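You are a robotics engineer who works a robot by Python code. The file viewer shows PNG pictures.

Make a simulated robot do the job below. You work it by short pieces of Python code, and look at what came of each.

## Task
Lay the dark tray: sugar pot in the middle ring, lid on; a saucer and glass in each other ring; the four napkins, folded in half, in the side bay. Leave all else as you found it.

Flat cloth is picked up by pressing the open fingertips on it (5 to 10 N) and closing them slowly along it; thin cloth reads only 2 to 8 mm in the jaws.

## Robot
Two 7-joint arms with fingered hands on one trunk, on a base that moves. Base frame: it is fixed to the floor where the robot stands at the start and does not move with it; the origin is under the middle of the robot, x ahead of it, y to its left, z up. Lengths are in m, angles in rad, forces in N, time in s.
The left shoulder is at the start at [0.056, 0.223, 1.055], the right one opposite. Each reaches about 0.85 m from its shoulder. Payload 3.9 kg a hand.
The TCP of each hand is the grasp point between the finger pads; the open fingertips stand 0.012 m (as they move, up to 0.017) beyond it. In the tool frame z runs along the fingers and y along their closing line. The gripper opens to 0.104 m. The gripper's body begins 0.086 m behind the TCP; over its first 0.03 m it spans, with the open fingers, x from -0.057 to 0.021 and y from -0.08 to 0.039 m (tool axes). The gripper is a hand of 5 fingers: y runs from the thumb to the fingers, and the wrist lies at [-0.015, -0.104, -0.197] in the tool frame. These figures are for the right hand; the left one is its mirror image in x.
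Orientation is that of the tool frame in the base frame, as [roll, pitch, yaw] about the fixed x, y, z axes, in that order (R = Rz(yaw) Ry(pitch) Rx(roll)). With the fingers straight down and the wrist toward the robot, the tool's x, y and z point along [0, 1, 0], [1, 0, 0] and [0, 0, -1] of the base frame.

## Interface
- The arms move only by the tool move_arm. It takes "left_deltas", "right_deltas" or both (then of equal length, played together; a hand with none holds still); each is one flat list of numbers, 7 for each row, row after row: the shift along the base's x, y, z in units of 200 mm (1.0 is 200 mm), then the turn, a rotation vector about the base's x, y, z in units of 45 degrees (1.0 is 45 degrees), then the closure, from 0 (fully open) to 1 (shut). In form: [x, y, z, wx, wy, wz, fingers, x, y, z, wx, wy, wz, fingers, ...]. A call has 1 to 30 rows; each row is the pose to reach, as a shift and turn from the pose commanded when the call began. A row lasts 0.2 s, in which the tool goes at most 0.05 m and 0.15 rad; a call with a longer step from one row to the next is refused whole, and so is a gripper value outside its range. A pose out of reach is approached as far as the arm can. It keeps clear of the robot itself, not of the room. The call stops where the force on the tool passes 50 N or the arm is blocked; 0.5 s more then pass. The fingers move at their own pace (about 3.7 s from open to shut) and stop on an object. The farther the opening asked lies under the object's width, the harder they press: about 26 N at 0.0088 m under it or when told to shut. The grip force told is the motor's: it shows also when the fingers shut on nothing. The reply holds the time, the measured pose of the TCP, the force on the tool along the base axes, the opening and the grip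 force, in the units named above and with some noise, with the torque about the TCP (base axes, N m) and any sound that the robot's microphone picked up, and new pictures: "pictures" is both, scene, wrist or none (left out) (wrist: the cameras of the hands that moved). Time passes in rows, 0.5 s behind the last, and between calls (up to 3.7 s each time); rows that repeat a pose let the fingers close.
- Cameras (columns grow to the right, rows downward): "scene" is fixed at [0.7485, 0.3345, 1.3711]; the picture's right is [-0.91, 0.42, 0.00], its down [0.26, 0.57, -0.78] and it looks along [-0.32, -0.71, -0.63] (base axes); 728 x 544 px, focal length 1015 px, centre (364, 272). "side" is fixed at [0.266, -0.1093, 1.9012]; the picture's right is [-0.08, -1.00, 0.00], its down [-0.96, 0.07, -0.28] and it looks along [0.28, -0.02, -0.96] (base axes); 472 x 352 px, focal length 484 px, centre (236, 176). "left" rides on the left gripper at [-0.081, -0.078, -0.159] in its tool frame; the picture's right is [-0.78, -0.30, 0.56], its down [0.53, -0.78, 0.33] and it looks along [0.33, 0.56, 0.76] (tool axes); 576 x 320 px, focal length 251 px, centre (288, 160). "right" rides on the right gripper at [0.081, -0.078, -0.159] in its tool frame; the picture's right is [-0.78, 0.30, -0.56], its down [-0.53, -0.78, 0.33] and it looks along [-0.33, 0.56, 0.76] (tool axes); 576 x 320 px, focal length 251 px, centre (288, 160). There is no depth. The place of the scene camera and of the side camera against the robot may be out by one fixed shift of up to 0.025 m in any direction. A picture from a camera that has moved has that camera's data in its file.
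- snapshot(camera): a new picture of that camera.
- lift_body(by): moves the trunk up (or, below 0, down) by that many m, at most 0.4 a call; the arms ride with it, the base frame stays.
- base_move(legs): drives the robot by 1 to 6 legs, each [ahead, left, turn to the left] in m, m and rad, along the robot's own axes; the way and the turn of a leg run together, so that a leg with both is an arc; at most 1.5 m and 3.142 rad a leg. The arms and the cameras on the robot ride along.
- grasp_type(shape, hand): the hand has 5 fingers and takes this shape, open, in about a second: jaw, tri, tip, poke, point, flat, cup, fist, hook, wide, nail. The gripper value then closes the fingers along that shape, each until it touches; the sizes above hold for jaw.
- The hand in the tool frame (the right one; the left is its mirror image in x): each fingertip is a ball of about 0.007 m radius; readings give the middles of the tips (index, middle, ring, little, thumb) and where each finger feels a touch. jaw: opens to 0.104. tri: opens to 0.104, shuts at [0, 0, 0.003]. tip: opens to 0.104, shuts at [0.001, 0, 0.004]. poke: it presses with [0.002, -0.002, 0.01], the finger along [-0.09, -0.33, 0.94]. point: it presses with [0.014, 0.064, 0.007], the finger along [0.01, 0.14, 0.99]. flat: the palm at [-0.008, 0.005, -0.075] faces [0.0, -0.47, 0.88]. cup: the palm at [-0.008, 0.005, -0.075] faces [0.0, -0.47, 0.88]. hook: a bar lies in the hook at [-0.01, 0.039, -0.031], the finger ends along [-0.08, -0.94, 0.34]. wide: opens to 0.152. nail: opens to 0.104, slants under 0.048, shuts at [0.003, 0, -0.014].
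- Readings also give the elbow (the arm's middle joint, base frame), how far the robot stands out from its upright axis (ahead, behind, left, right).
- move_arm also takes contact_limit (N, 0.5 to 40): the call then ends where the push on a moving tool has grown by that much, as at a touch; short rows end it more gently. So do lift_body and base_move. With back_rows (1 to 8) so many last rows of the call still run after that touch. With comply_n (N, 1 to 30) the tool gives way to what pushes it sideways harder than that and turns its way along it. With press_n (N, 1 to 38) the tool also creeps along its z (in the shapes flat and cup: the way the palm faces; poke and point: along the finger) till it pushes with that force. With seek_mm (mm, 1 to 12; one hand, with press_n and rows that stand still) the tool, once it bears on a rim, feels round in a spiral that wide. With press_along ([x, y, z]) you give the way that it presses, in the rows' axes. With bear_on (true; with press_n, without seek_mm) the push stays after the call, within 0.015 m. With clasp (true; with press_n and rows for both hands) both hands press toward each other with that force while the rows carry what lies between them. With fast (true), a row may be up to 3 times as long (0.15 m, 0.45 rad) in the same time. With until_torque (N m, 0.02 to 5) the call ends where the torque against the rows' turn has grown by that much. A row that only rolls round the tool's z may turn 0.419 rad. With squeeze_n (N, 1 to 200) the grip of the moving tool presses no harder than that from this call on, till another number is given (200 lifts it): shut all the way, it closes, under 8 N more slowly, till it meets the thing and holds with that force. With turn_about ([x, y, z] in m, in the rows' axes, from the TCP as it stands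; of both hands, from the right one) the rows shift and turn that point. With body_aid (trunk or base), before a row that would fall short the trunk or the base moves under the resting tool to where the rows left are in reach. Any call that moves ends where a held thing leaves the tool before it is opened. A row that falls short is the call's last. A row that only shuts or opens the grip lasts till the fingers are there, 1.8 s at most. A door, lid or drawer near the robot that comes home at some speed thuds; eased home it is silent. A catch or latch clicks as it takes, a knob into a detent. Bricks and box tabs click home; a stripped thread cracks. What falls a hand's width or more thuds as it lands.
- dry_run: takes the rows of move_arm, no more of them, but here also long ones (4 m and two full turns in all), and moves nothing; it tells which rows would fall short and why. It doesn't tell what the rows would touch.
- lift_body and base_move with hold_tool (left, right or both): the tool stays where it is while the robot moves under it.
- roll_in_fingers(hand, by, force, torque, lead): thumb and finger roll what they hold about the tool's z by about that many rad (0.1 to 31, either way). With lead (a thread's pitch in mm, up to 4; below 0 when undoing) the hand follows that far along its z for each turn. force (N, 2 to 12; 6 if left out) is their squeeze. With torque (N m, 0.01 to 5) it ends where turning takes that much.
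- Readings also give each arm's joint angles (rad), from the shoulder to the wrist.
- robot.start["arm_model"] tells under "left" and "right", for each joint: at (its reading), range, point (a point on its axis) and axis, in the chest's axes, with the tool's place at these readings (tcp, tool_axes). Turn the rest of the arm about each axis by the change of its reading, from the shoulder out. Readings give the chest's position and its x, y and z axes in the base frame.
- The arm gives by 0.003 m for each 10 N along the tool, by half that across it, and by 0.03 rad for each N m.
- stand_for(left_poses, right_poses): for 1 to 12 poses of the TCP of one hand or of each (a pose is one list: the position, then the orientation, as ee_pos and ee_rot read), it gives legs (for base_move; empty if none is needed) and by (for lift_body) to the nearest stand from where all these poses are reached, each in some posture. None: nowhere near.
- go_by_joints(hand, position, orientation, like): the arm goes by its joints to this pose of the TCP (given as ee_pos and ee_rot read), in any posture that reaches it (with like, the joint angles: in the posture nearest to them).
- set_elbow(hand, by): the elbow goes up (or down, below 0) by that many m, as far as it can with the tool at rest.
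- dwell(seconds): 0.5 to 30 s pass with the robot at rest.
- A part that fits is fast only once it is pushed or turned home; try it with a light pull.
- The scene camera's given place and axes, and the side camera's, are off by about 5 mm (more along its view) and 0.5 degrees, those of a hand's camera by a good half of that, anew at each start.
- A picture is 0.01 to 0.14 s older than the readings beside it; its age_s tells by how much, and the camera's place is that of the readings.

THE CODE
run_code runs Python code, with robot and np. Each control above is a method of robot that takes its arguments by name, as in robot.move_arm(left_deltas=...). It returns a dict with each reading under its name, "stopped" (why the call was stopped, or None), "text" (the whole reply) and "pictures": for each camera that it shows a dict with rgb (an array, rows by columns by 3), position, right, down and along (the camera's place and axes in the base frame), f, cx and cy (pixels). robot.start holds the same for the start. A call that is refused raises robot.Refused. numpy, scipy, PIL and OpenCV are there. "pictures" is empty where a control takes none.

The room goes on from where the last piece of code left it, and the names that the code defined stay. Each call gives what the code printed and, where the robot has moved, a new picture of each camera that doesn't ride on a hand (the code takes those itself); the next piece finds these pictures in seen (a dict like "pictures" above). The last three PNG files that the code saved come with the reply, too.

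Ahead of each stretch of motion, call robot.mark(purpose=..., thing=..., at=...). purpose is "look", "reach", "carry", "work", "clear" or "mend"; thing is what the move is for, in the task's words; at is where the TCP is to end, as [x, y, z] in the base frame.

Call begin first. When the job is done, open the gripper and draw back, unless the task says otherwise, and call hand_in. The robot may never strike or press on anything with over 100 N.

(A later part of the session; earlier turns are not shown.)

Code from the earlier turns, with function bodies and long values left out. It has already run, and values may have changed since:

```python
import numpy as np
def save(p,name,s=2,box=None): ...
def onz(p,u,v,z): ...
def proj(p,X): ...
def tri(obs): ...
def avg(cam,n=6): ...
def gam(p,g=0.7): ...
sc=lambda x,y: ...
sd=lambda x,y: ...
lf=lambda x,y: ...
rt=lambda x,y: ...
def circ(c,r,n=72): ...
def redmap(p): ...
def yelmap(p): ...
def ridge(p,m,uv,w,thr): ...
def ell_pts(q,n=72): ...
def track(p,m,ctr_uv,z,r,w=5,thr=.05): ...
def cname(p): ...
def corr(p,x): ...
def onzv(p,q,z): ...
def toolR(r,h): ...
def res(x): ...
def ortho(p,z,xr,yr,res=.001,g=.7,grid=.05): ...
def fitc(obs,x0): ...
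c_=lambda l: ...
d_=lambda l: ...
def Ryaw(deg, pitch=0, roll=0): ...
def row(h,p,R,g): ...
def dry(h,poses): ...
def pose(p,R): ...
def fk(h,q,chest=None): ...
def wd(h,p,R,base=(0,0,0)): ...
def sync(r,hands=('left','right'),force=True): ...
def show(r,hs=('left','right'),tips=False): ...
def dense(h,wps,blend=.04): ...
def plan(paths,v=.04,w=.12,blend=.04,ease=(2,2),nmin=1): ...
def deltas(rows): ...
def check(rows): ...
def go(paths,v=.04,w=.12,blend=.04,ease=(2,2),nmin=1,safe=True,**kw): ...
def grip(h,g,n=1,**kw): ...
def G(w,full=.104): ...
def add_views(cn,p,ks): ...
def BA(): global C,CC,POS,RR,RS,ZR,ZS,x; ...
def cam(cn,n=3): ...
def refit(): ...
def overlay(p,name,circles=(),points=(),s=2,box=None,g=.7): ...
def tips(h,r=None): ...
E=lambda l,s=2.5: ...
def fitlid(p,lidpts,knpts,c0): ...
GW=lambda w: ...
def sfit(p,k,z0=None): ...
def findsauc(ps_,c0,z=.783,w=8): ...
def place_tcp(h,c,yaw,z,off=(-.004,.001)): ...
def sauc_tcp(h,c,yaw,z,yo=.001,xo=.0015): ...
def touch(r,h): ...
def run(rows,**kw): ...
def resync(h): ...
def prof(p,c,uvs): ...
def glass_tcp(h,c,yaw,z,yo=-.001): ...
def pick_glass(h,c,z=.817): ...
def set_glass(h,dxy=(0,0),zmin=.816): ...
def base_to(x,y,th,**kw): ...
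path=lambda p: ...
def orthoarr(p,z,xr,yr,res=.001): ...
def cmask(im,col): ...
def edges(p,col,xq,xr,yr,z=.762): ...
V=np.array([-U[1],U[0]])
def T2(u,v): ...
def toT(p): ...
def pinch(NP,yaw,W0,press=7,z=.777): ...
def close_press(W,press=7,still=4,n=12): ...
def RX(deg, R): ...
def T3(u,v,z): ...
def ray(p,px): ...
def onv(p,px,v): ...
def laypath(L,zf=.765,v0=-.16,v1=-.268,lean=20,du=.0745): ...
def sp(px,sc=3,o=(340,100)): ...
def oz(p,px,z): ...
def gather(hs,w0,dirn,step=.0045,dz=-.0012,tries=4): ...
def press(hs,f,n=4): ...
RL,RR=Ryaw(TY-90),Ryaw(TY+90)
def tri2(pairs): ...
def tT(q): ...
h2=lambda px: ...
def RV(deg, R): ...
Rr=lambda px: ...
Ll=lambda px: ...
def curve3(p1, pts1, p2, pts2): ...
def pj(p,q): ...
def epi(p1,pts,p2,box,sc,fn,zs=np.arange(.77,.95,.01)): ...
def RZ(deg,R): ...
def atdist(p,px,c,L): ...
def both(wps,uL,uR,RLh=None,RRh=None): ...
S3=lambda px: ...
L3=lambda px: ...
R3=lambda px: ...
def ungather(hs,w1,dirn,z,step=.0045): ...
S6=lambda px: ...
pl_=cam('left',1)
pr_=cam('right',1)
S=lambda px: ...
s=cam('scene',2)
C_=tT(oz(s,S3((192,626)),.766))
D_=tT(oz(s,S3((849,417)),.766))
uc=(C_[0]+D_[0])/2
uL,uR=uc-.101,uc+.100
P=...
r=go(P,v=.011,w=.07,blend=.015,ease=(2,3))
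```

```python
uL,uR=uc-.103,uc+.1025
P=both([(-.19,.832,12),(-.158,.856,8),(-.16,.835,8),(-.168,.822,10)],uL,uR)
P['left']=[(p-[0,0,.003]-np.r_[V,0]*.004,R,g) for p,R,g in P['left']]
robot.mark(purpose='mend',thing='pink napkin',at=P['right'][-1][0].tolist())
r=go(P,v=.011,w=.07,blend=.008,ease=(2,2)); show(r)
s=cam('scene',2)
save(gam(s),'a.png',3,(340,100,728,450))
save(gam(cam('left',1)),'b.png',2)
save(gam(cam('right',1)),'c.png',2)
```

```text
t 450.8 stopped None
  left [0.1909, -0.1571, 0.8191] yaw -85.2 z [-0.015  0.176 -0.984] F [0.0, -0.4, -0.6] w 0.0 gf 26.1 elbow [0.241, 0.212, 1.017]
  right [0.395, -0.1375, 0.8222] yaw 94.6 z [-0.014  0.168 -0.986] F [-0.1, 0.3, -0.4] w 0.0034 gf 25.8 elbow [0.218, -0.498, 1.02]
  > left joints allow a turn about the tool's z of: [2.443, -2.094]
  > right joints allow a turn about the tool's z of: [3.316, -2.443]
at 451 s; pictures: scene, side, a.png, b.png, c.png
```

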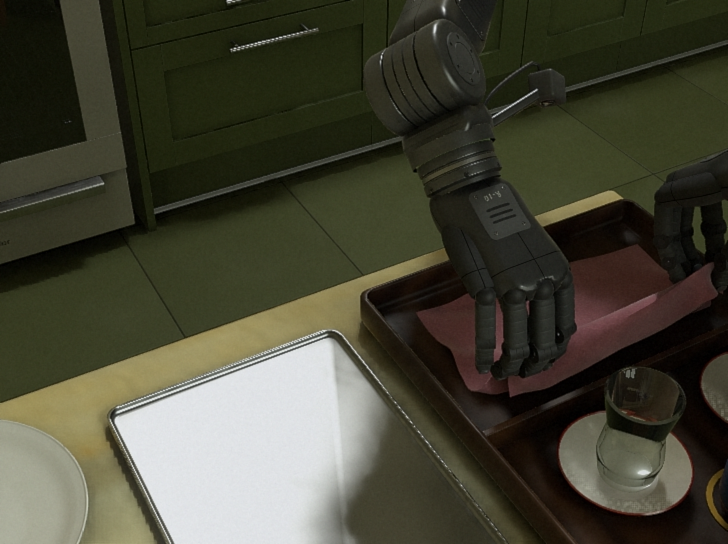

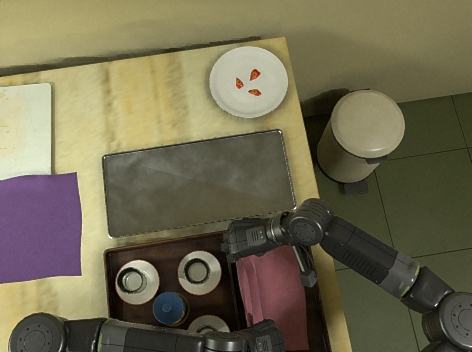

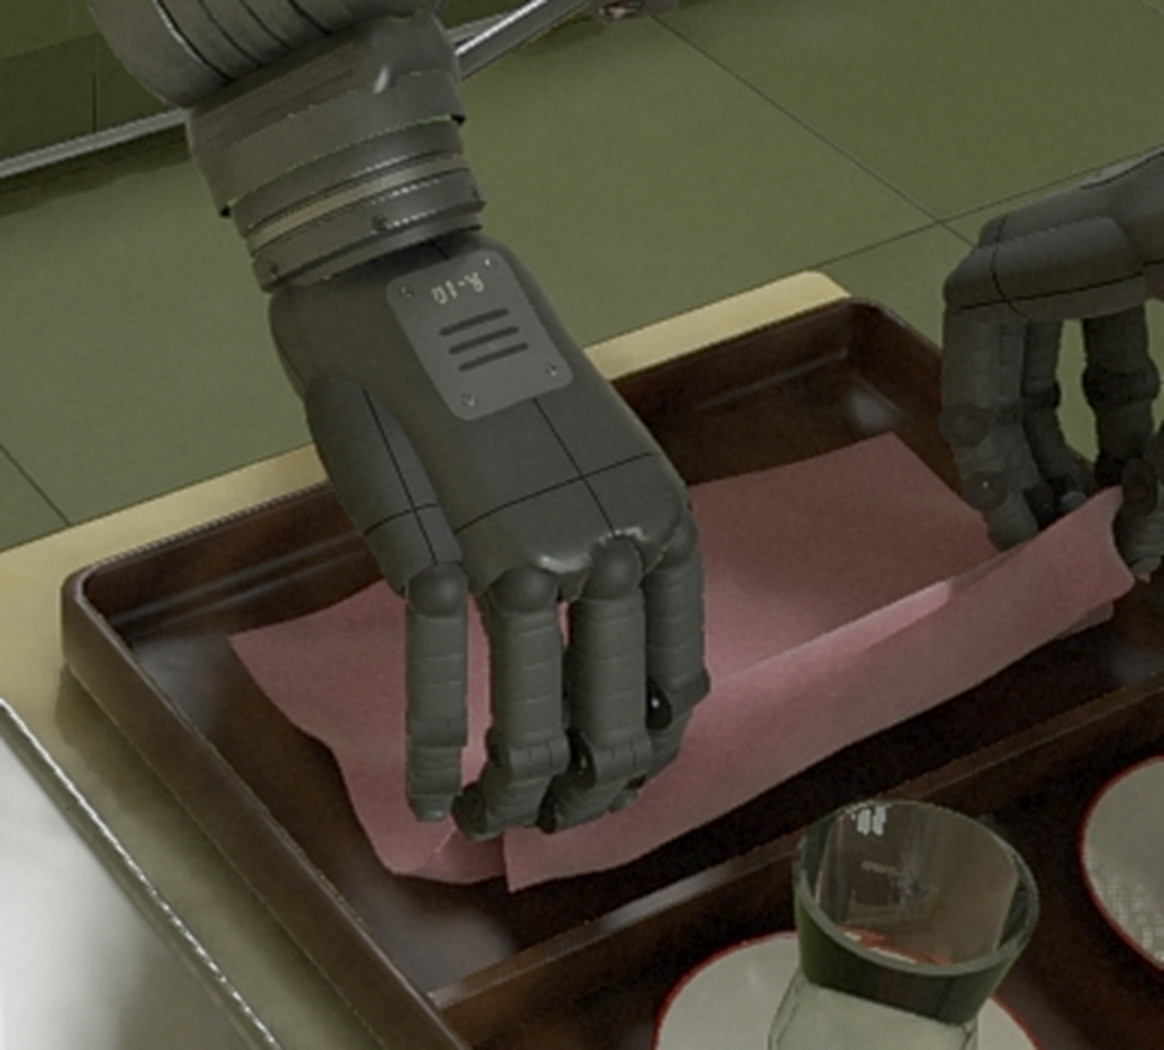

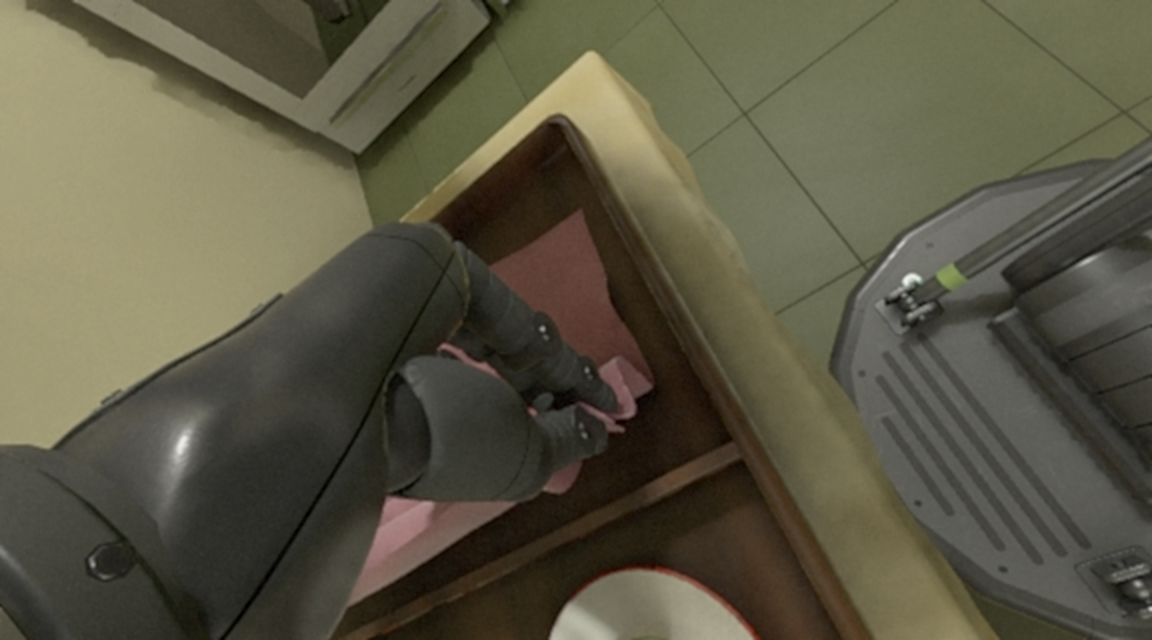

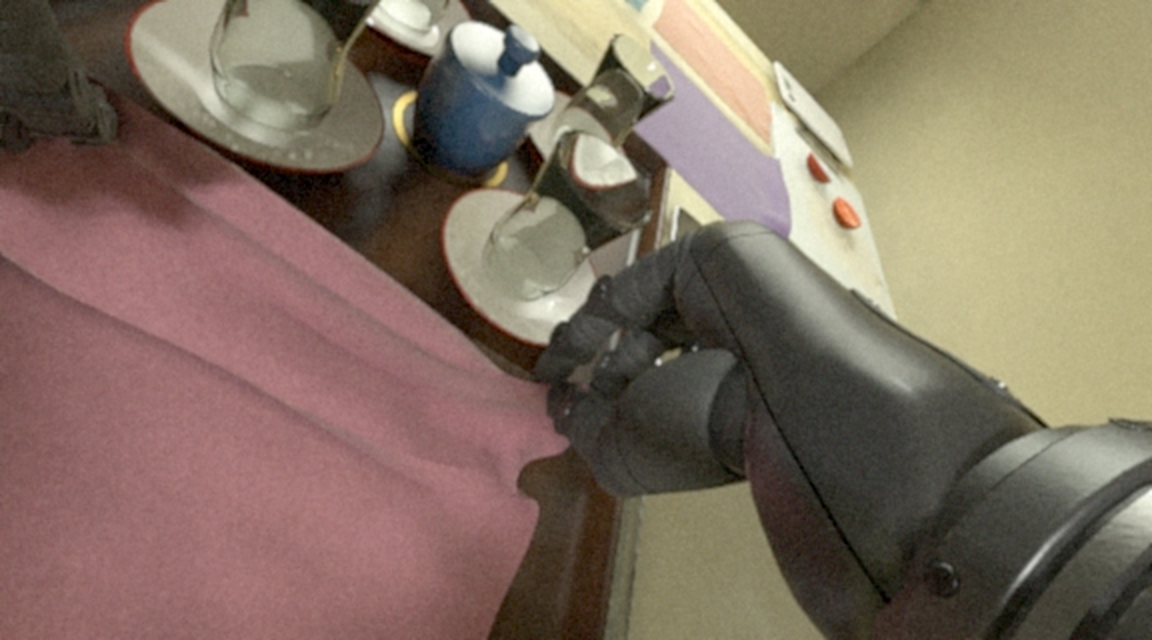

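```python
print(tT(oz(s,S3((229,638)),.766)),tT(oz(s,S3((893,433)),.766)))
P=both([(-.156,.852,14),(-.14,.838,20)],uL,uR)
P['left']=[(p-[0,0,.004],R,g) for p,R,g in P['left']]
robot.mark(purpose='mend',thing='pink napkin',at=P['right'][-1][0].tolist())
r=go(P,v=.009,w=.06,blend=.005,ease=(1,2),contact_limit=4); show(r)
s=cam('scene',2)
save(gam(s),'a.png',3,(340,100,728,450))
save(gam(cam('left',1)),'b.png',2)
save(gam(cam('right',1)),'c.png',2)
```

```text
[ 0.1084 -0.3046  0.766 ] [-0.1337 -0.2879  0.766 ]
t 453.6 stopped None
  left [0.1874, -0.1257, 0.834] yaw -85.1 z [-0.026  0.341 -0.94 ] F [-0.2, -0.3, -0.5] w 0.0 gf 26.5 elbow [0.245, 0.206, 1.049]
  right [0.3923, -0.1092, 0.8382] yaw 94.7 z [-0.025  0.334 -0.942] F [-0.2, 0.2, -0.5] w 0.003 gf 26.1 elbow [0.216, -0.497, 1.002]
  > left joints allow a turn about the tool's z of: [2.269, -1.92]
  > right joints allow a turn about the tool's z of: [0.524, -2.269]
at 454 s; pictures: scene, side, a.png, b.png, c.png
```

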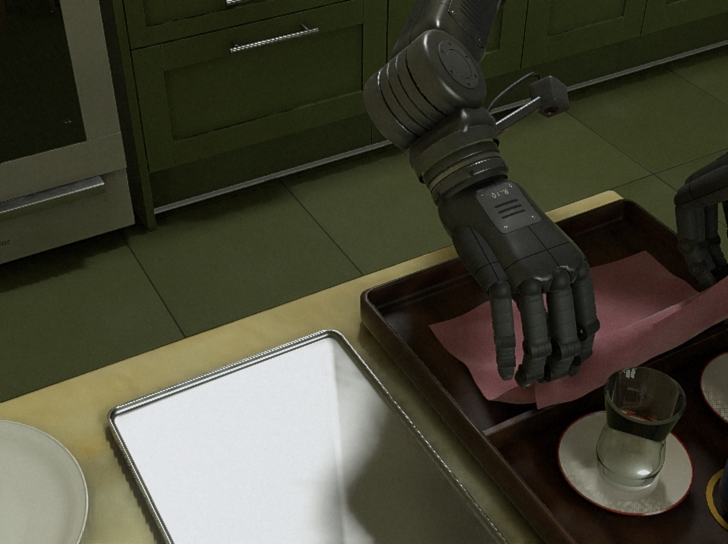

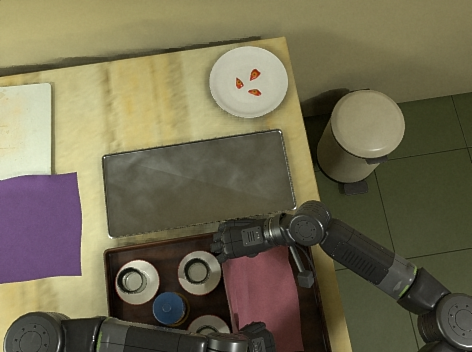

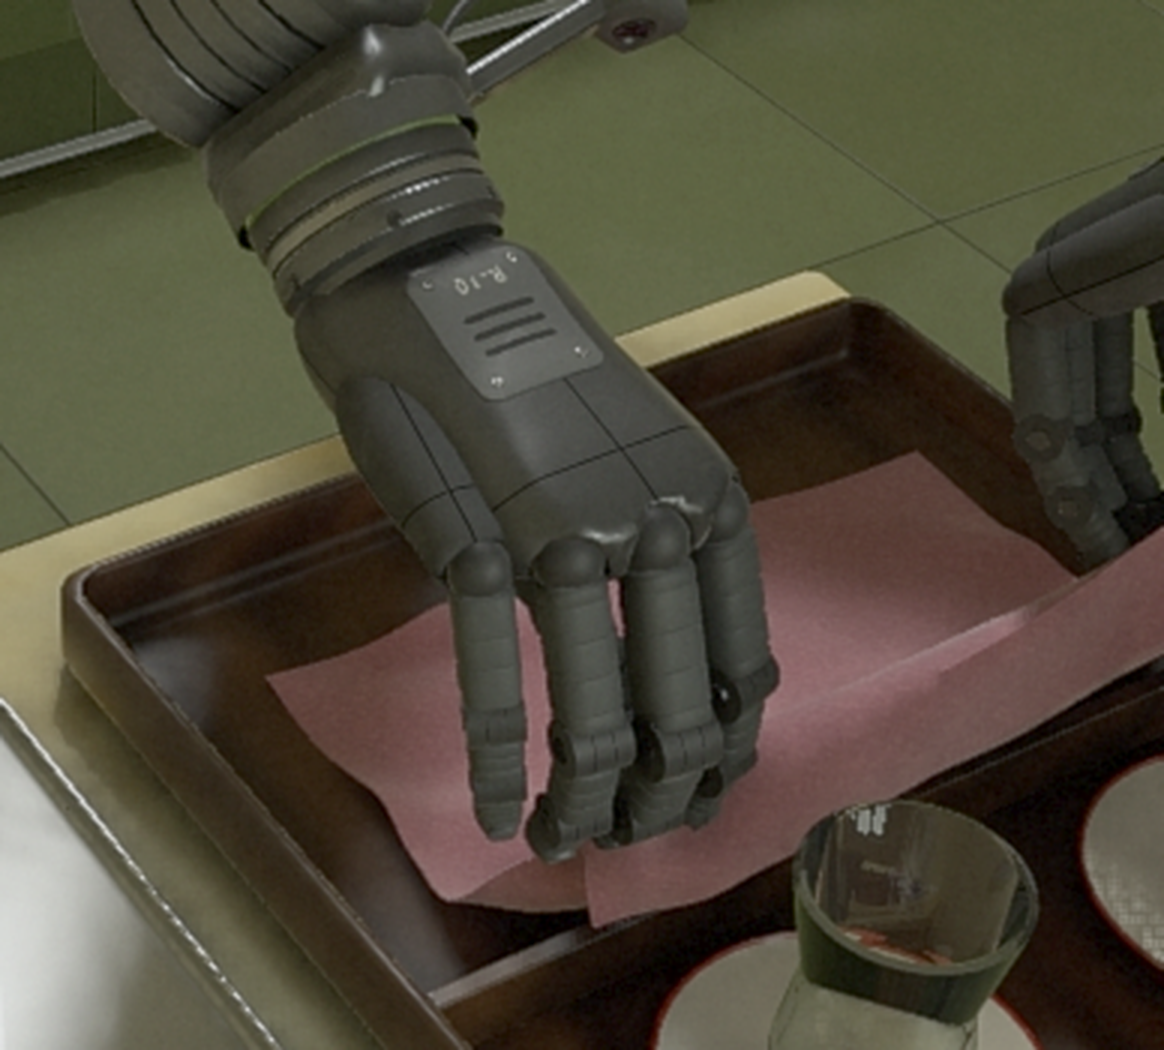

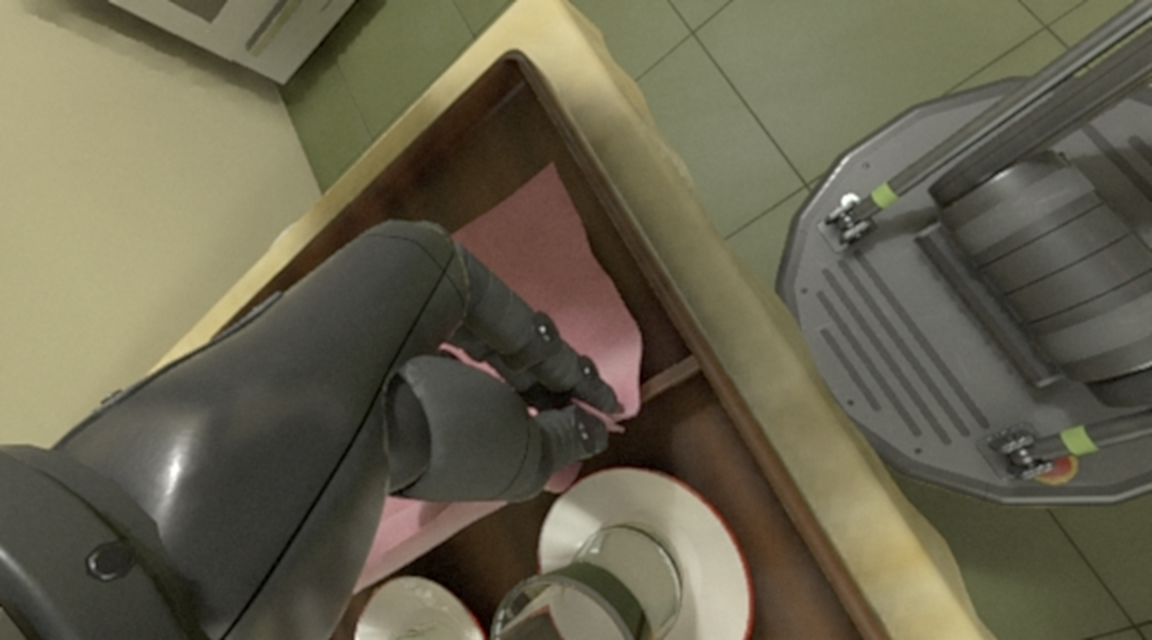

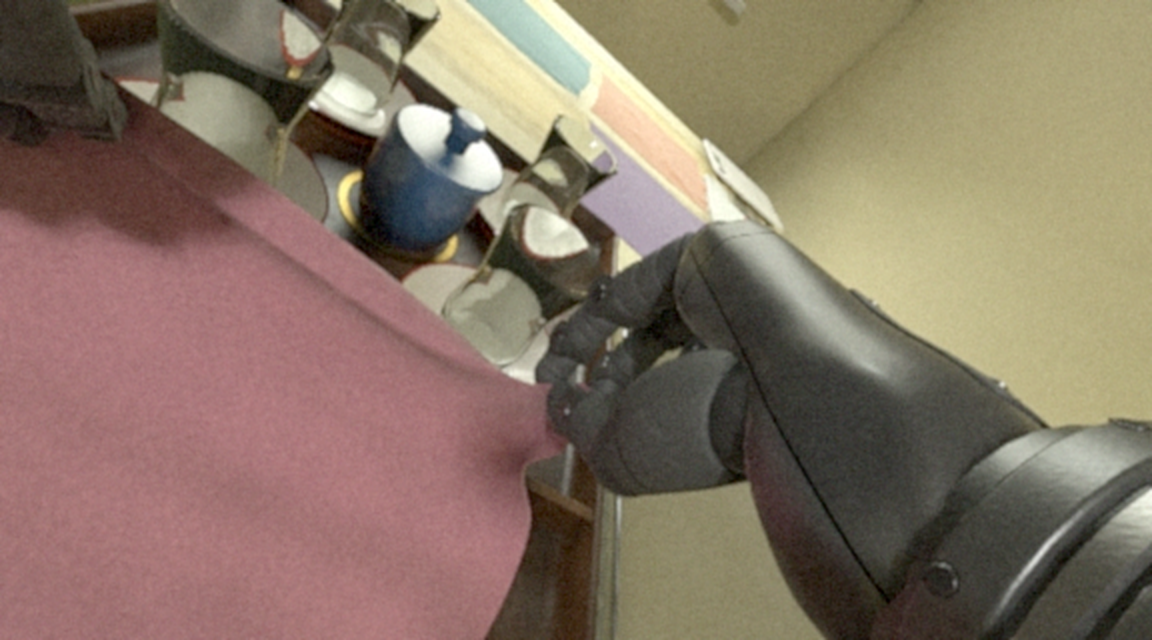

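```python
print(tT(oz(s,S3((266,678)),.766)),tT(oz(s,S3((918,451)),.766)))
P=both([(-.146,.828,18),(-.168,.822,12),(-.192,.814,8),(-.208,.80,5),(-.213,.792,4)],uL,uR)
P['right']=[(p-np.r_[V,0]*.004,R,g) for p,R,g in P['right']]
robot.mark(purpose='work',thing='pink napkin',at=P['right'][-1][0].tolist())
r=go(P,v=.009,w=.06,blend=.008,ease=(1,2)); show(r)
s=cam('scene',2)
save(gam(s),'a.png',3,(340,100,728,450))
save(gam(cam('left',1)),'b.png',2)
save(gam(cam('right',1)),'c.png',2)
```

```text
[ 0.1081 -0.284   0.766 ] [-0.1344 -0.2766  0.766 ]
t 456.5 stopped None
  left [0.1937, -0.1983, 0.7923] yaw -85.2 z [-0.004  0.071 -0.997] F [0.2, -0.5, 0.2] w 0.0 gf 25.2 elbow [0.24, 0.194, 0.99]
  right [0.3985, -0.1853, 0.7918] yaw 94.7 z [-0.004  0.073 -0.997] F [-0.7, 0.4, 0.2] w 0.003 gf 26.6 elbow [0.206, -0.512, 1.019]
  > left joints allow a turn about the tool's z of: [2.269, -1.92]
  > right joints allow a turn about the tool's z of: [3.491, -2.269]
at 457 s; pictures: scene, side, a.png, b.png, c.png
```

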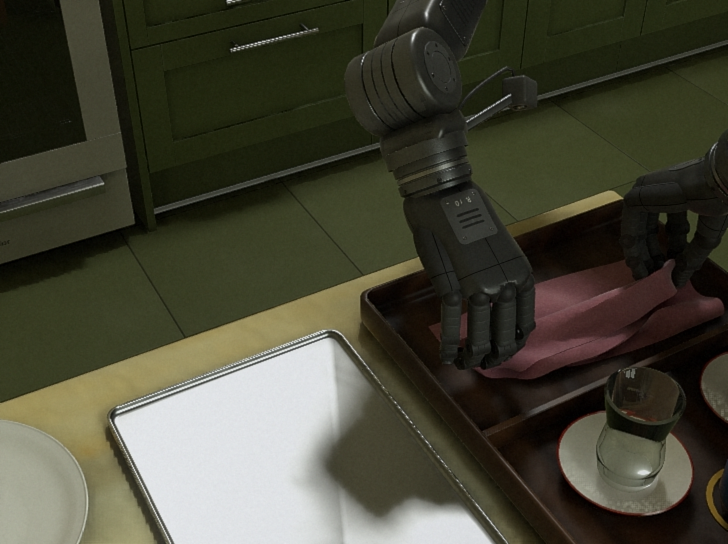

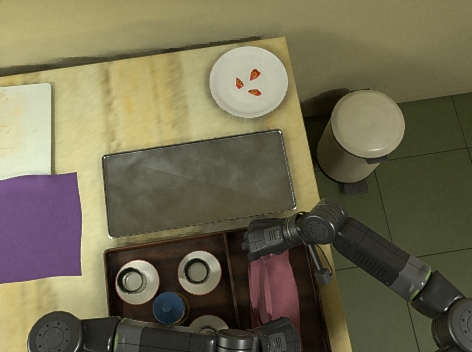

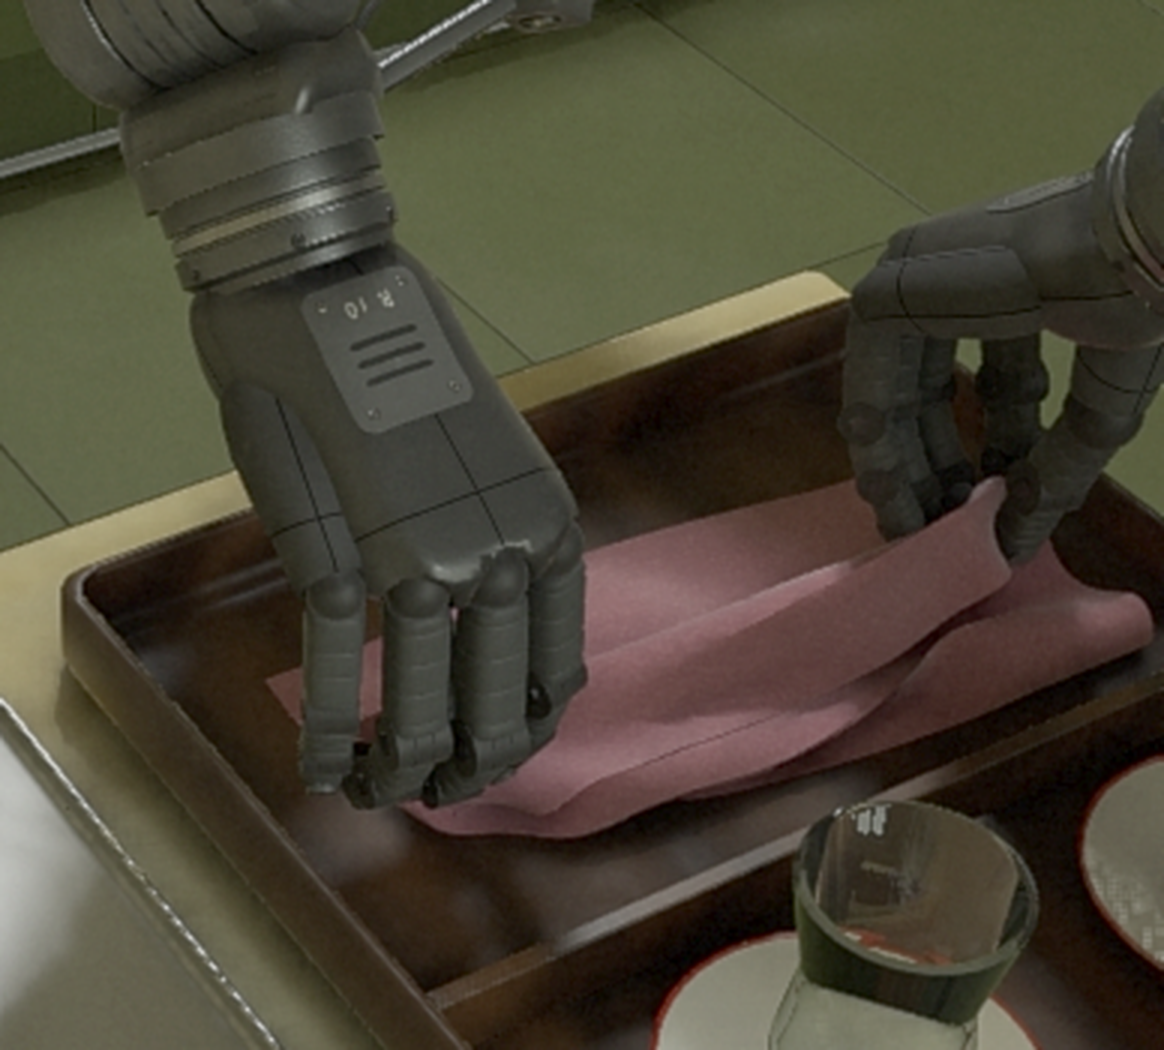

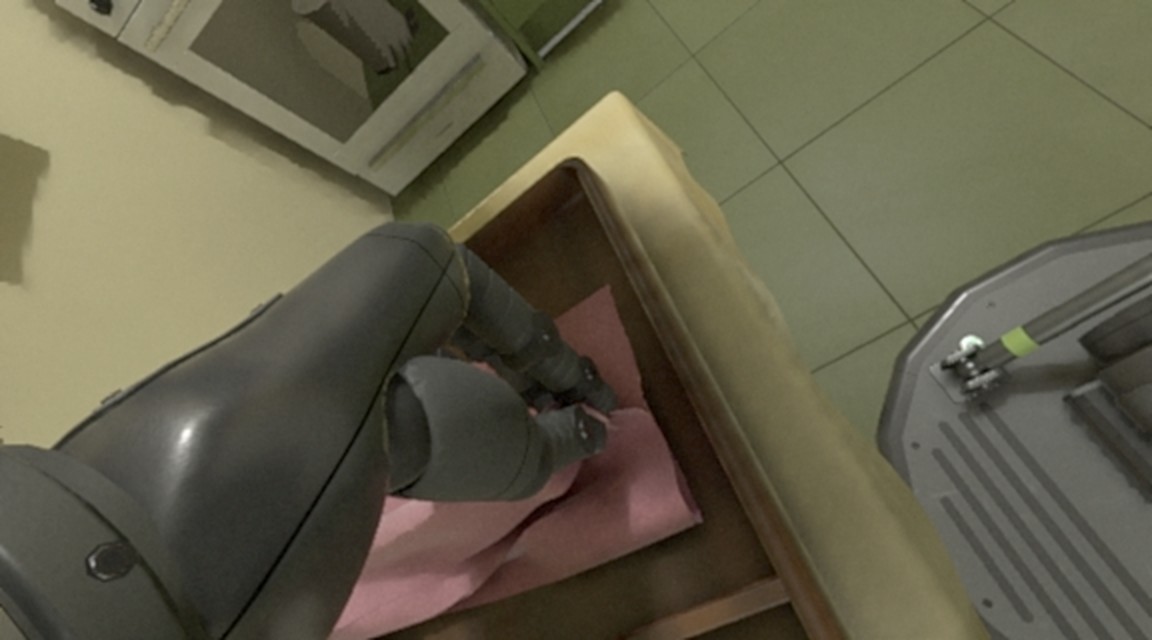

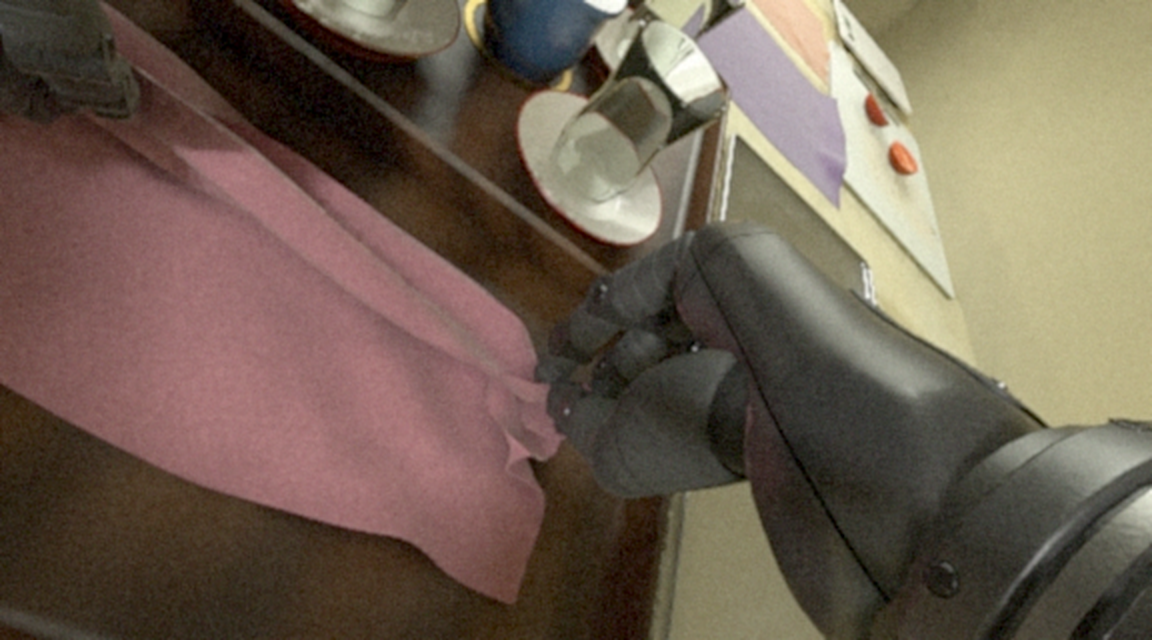

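```python
P={'left':[(T3(uL,-.185,.822),RX(12,RL),1),(T3(uL,-.15,.828),RX(20,RL),1),(T3(uL,-.136,.812),RX(24,RL),1)],
   'right':[(T3(uR,-.188,.826),RX(16,RR),1),(T3(uR,-.15,.834),RX(28,RR),1),(T3(uR,-.135,.813),RX(35,RR),1)]}
robot.mark(purpose='mend',thing='pink napkin',at=P['right'][-1][0].tolist())
r=go(P,v=.009,w=.06,blend=.008,ease=(1,2),contact_limit=4); show(r)
s=cam('scene',2)
save(gam(s),'a.png',3,(340,100,728,450))
save(gam(cam('left',1)),'b.png',2)
save(gam(cam('right',1)),'c.png',2)
```

```text
t 462.3 stopped None
  left [0.1879, -0.1212, 0.812] yaw -85.2 z [-0.028  0.407 -0.913] F [-0.2, -0.4, -0.6] w 0.0 gf 25.6 elbow [0.246, 0.195, 1.039]
  right [0.3919, -0.1046, 0.8125] yaw 94.5 z [-0.043  0.569 -0.821] F [0.1, 0.4, -0.5] w 0.003 gf 25.9 elbow [0.194, -0.5, 0.946]
  > left joints allow a turn about the tool's z of: [2.094, -1.745]
  > right joints allow a turn about the tool's z of: [1.222, -2.269]
at 466 s; pictures: scene, side, a.png, b.png, c.png
```

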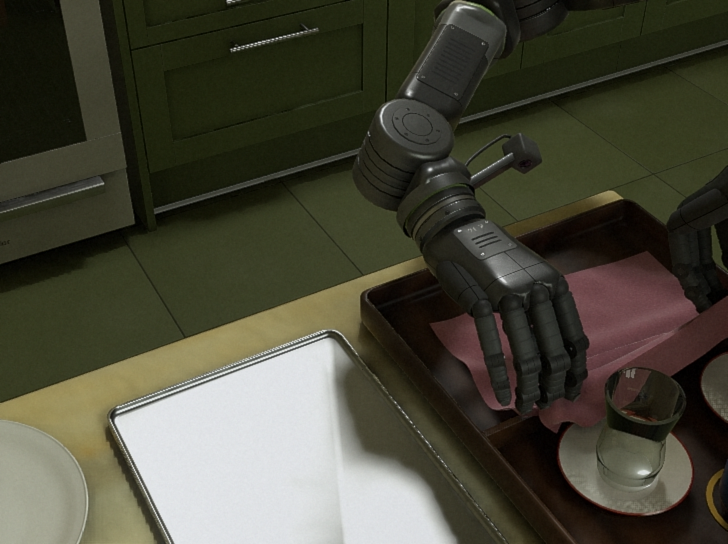

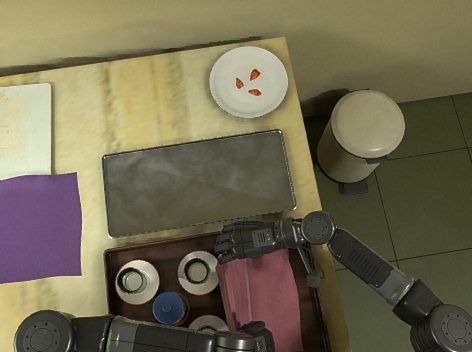

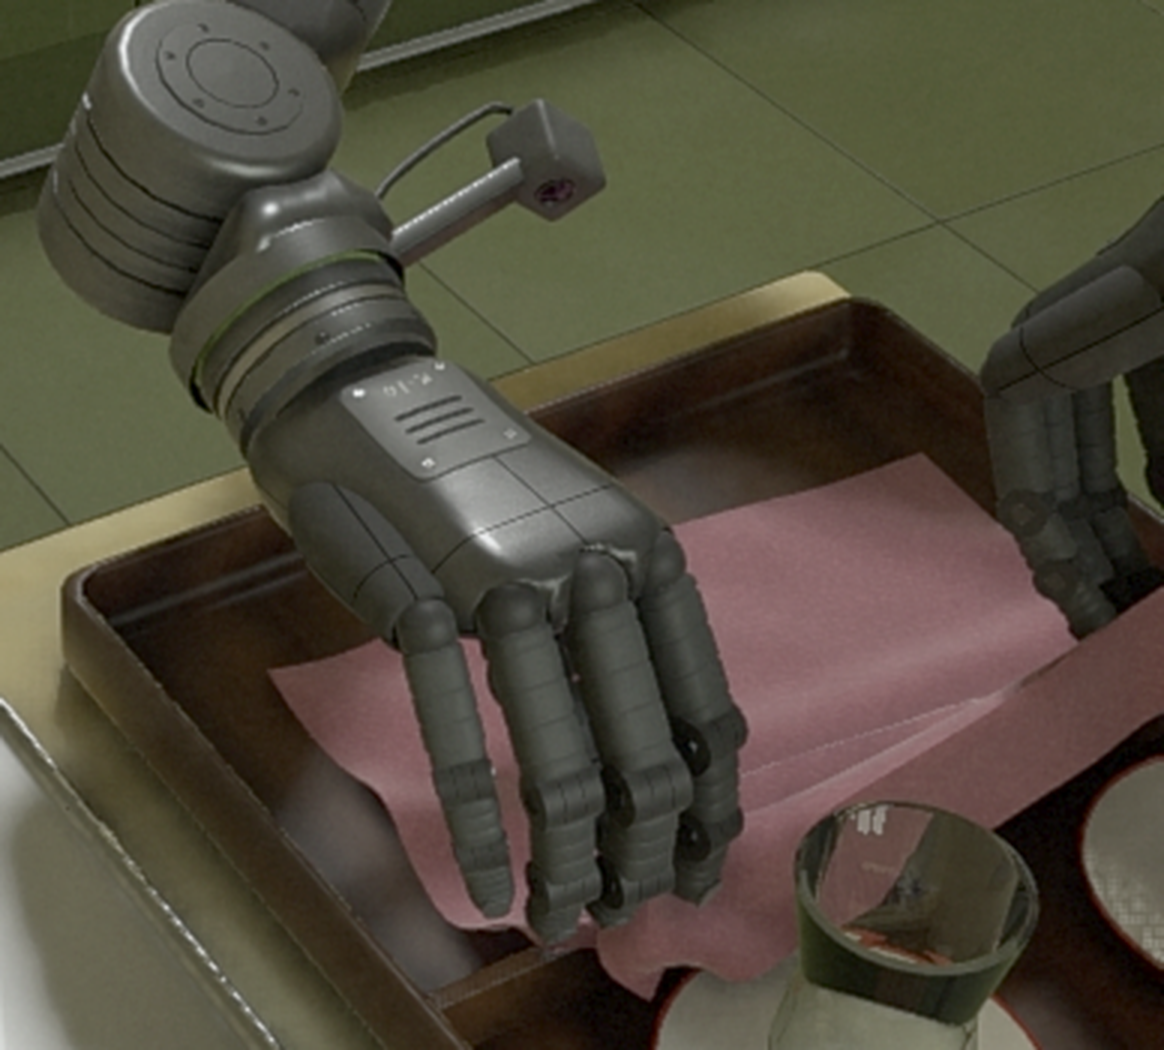

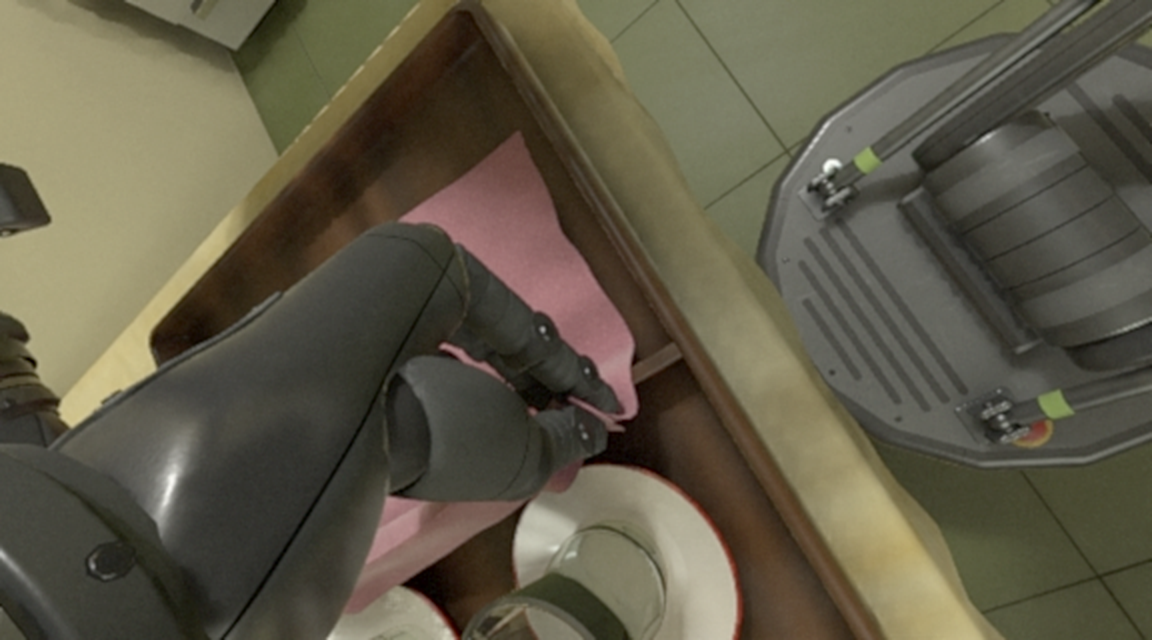

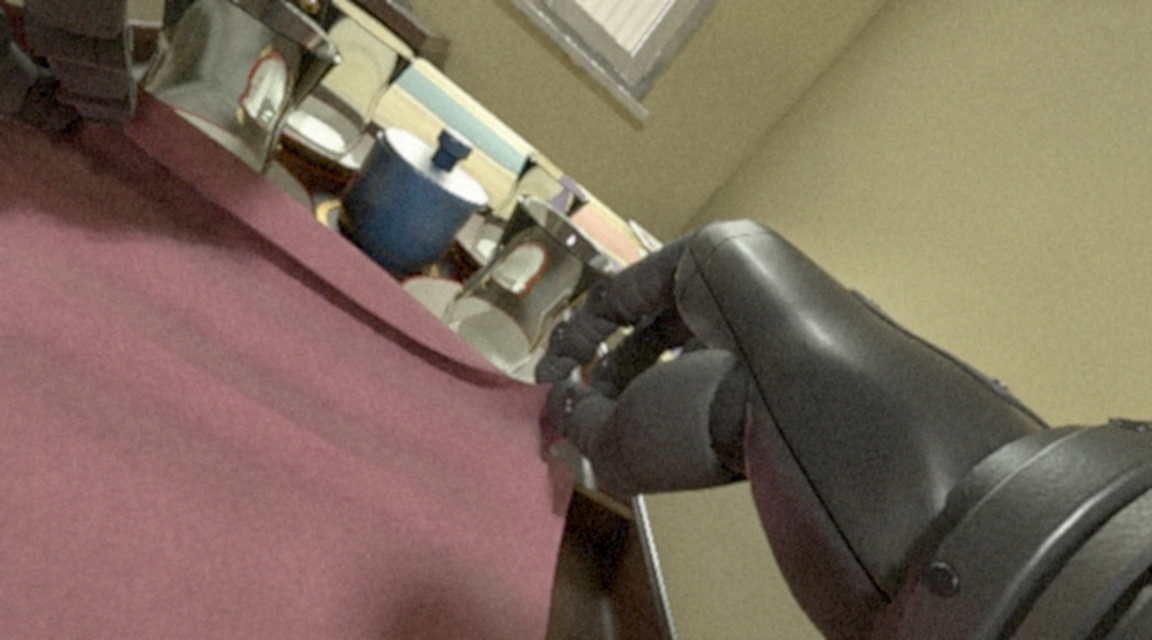

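```python
P={'left':[(T3(uL,-.144,.826),RX(20,RL),1),(T3(uL,-.168,.822),RX(15,RL),1),(T3(uL,-.192,.814),RX(10,RL),1),(T3(uL,-.208,.802),RX(8,RL),1)],
   'right':[(T3(uR,-.143,.828),RX(36,RR),1),(T3(uR,-.168,.825),RX(36,RR),1),(T3(uR,-.193,.817),RX(34,RR),1),(T3(uR,-.21,.805),RX(32,RR),1)]}
robot.mark(purpose='work',thing='pink napkin',at=P['right'][-1][0].tolist())
r=go(P,v=.009,w=.06,blend=.008,ease=(1,2)); show(r)
s=cam('scene',2)
save(gam(s),'a.png',3,(340,100,728,450))
save(gam(cam('left',1)),'b.png',2)
save(gam(cam('right',1)),'c.png',2)
```

```text
t 470.1 stopped None
  left [0.1934, -0.1931, 0.8025] yaw -85.3 z [-0.01   0.142 -0.99 ] F [-0.2, -0.3, -0.8] w 0.0 gf 26.0 elbow [0.245, 0.184, 1.005]
  right [0.398, -0.1792, 0.805] yaw 94.6 z [-0.039  0.527 -0.849] F [0.0, 0.4, -0.4] w 0.003 gf 25.9 elbow [0.171, -0.53, 0.956]
  > left joints allow a turn about the tool's z of: [2.094, -1.92]
  > right joints allow a turn about the tool's z of: [0.873, -2.094]
at 474 s; pictures: scene, side, a.png, b.png, c.png
```

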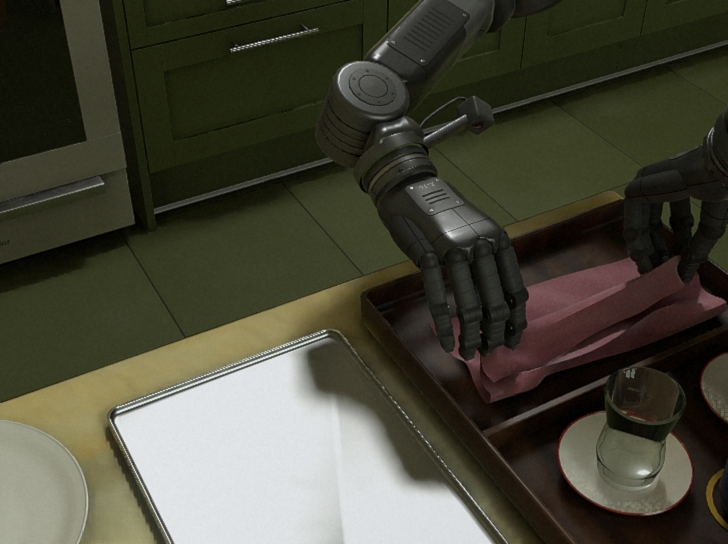

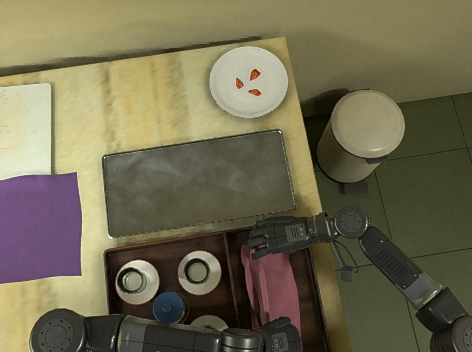

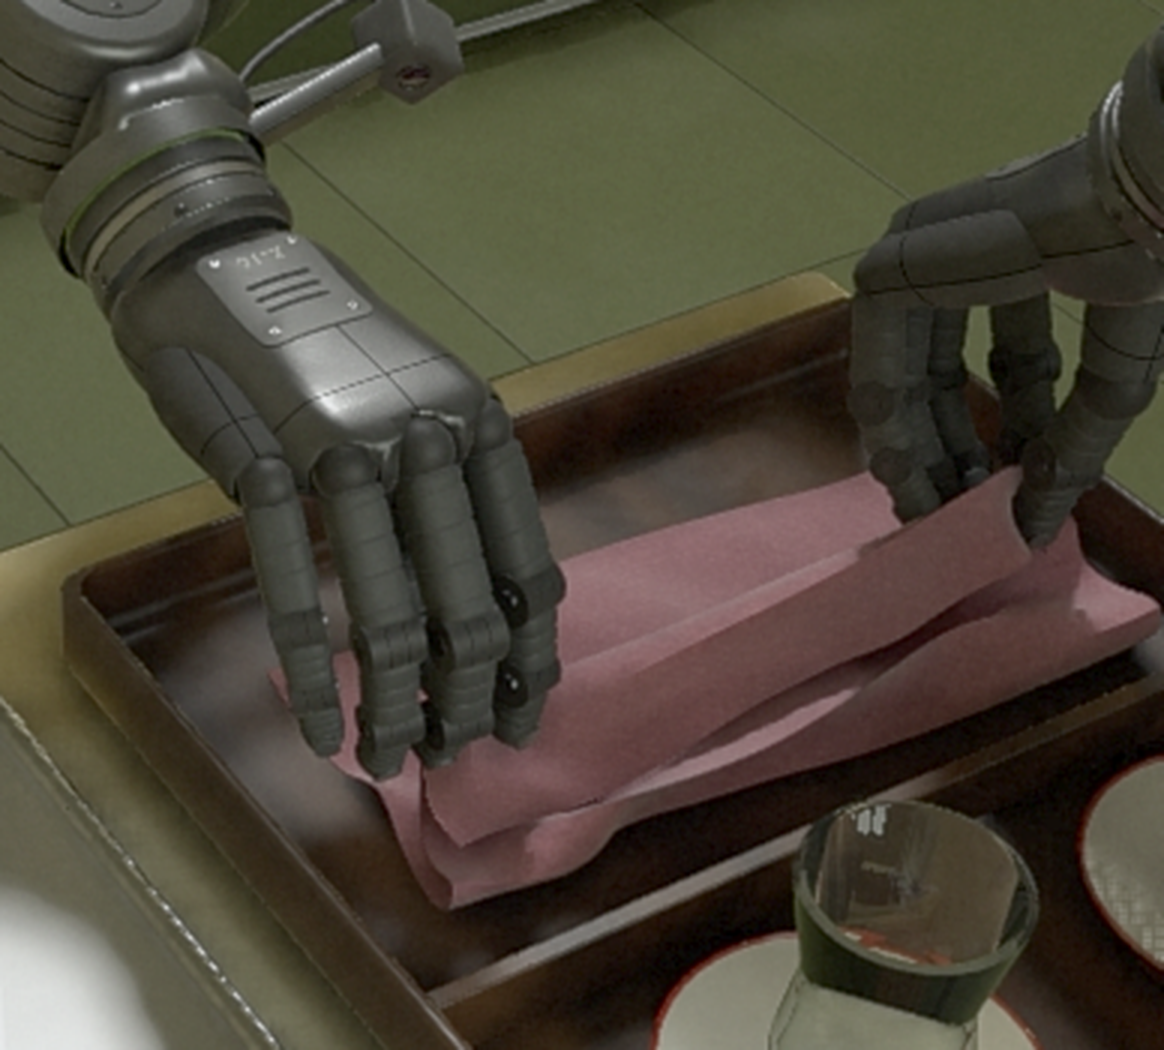

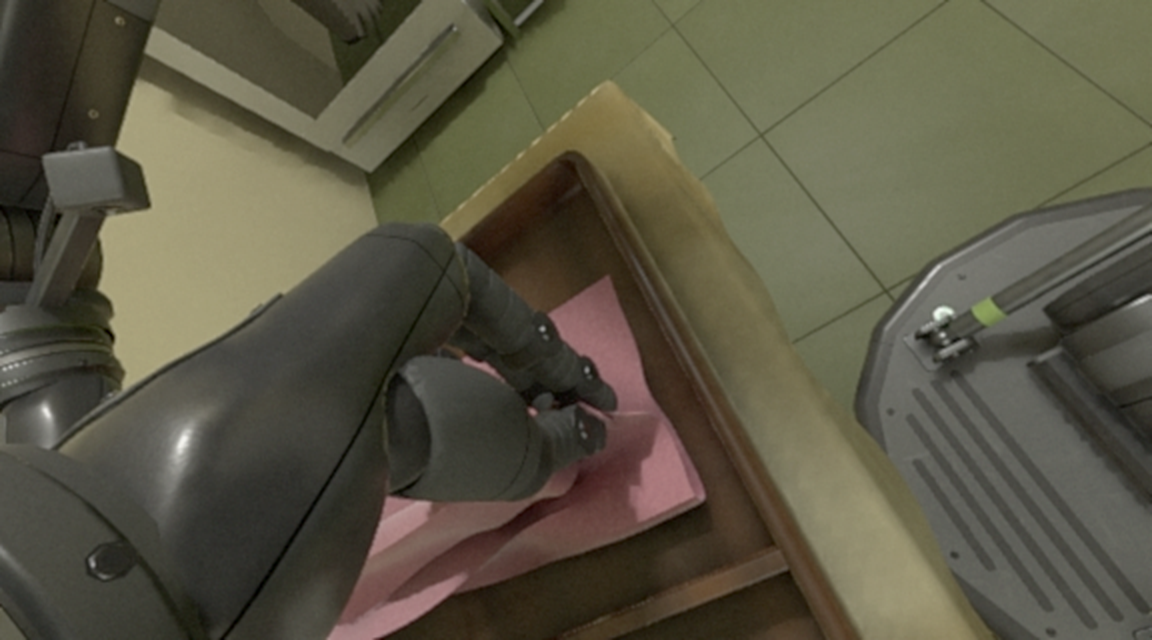

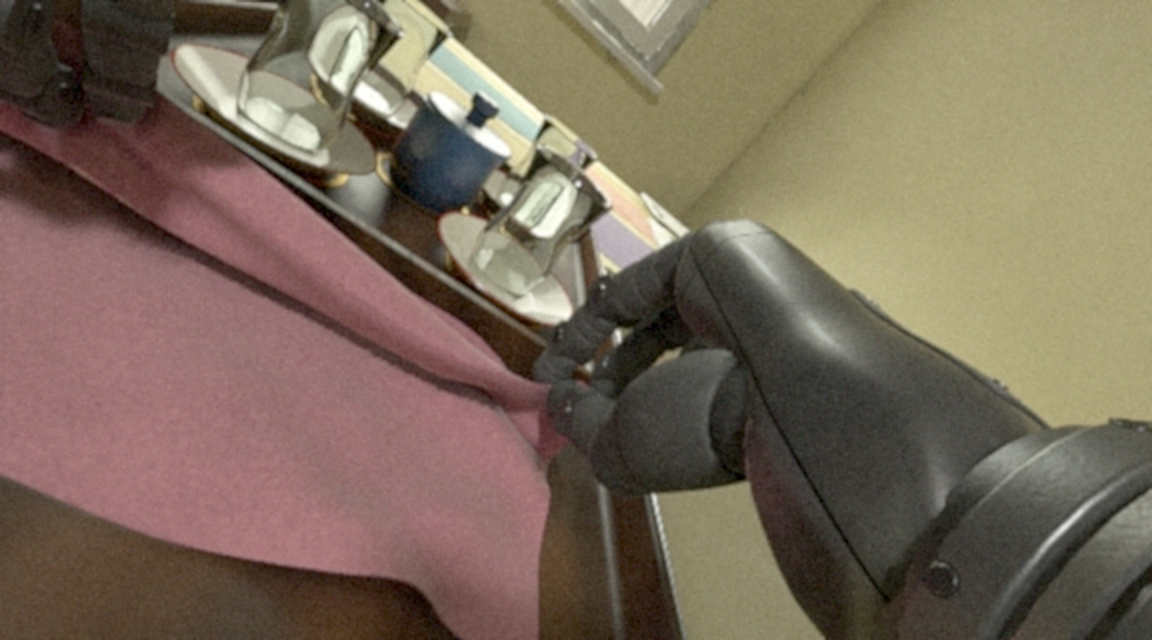

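```python
print(tT(oz(s,S3((450,908)),.77)),tT(oz(s,S3((1160,620)),.772)),tT(oz(s,S3((270,672)),.766)),tT(oz(s,S3((800,772)),.772)))
P={'left':[(T3(uL,-.201,.792),RX(14,RL),1)],'right':[(T3(uR,-.196,.794),RX(32,RR),1)]}
r=go(P,v=.006,w=.06,ease=(1,1)); show(r)
s=cam('scene',2)
save(gam(s),'a.png',3,(340,100,728,450))
save(gam(cam('left',1)),'b.png',2)
save(gam(cam('side',3)),'c.png',7,(215,215,345,352))
```

```text
[ 0.1158 -0.1777  0.77  ] [-0.1362 -0.1726  0.772 ] [ 0.1057 -0.2857  0.766 ] [ 6.000e-04 -1.726e-01  7.720e-01]
t 480.2 stopped None
  left [0.193, -0.186, 0.7921] yaw -85.2 z [-0.017  0.244 -0.97 ] F [-0.2, -0.5, -0.1] w 0.0 gf 26.2 elbow [0.247, 0.169, 1.011]
  right [0.3968, -0.1651, 0.7937] yaw 94.6 z [-0.039  0.525 -0.85 ] F [0.3, 0.4, -0.4] w 0.003 gf 25.7 elbow [0.176, -0.523, 0.952]
  > left joints allow a turn about the tool's z of: [1.92, -1.745]
  > right joints allow a turn about the tool's z of: [0.873, -2.094]
at 485 s; pictures: scene, side, a.png, b.png, c.png
```

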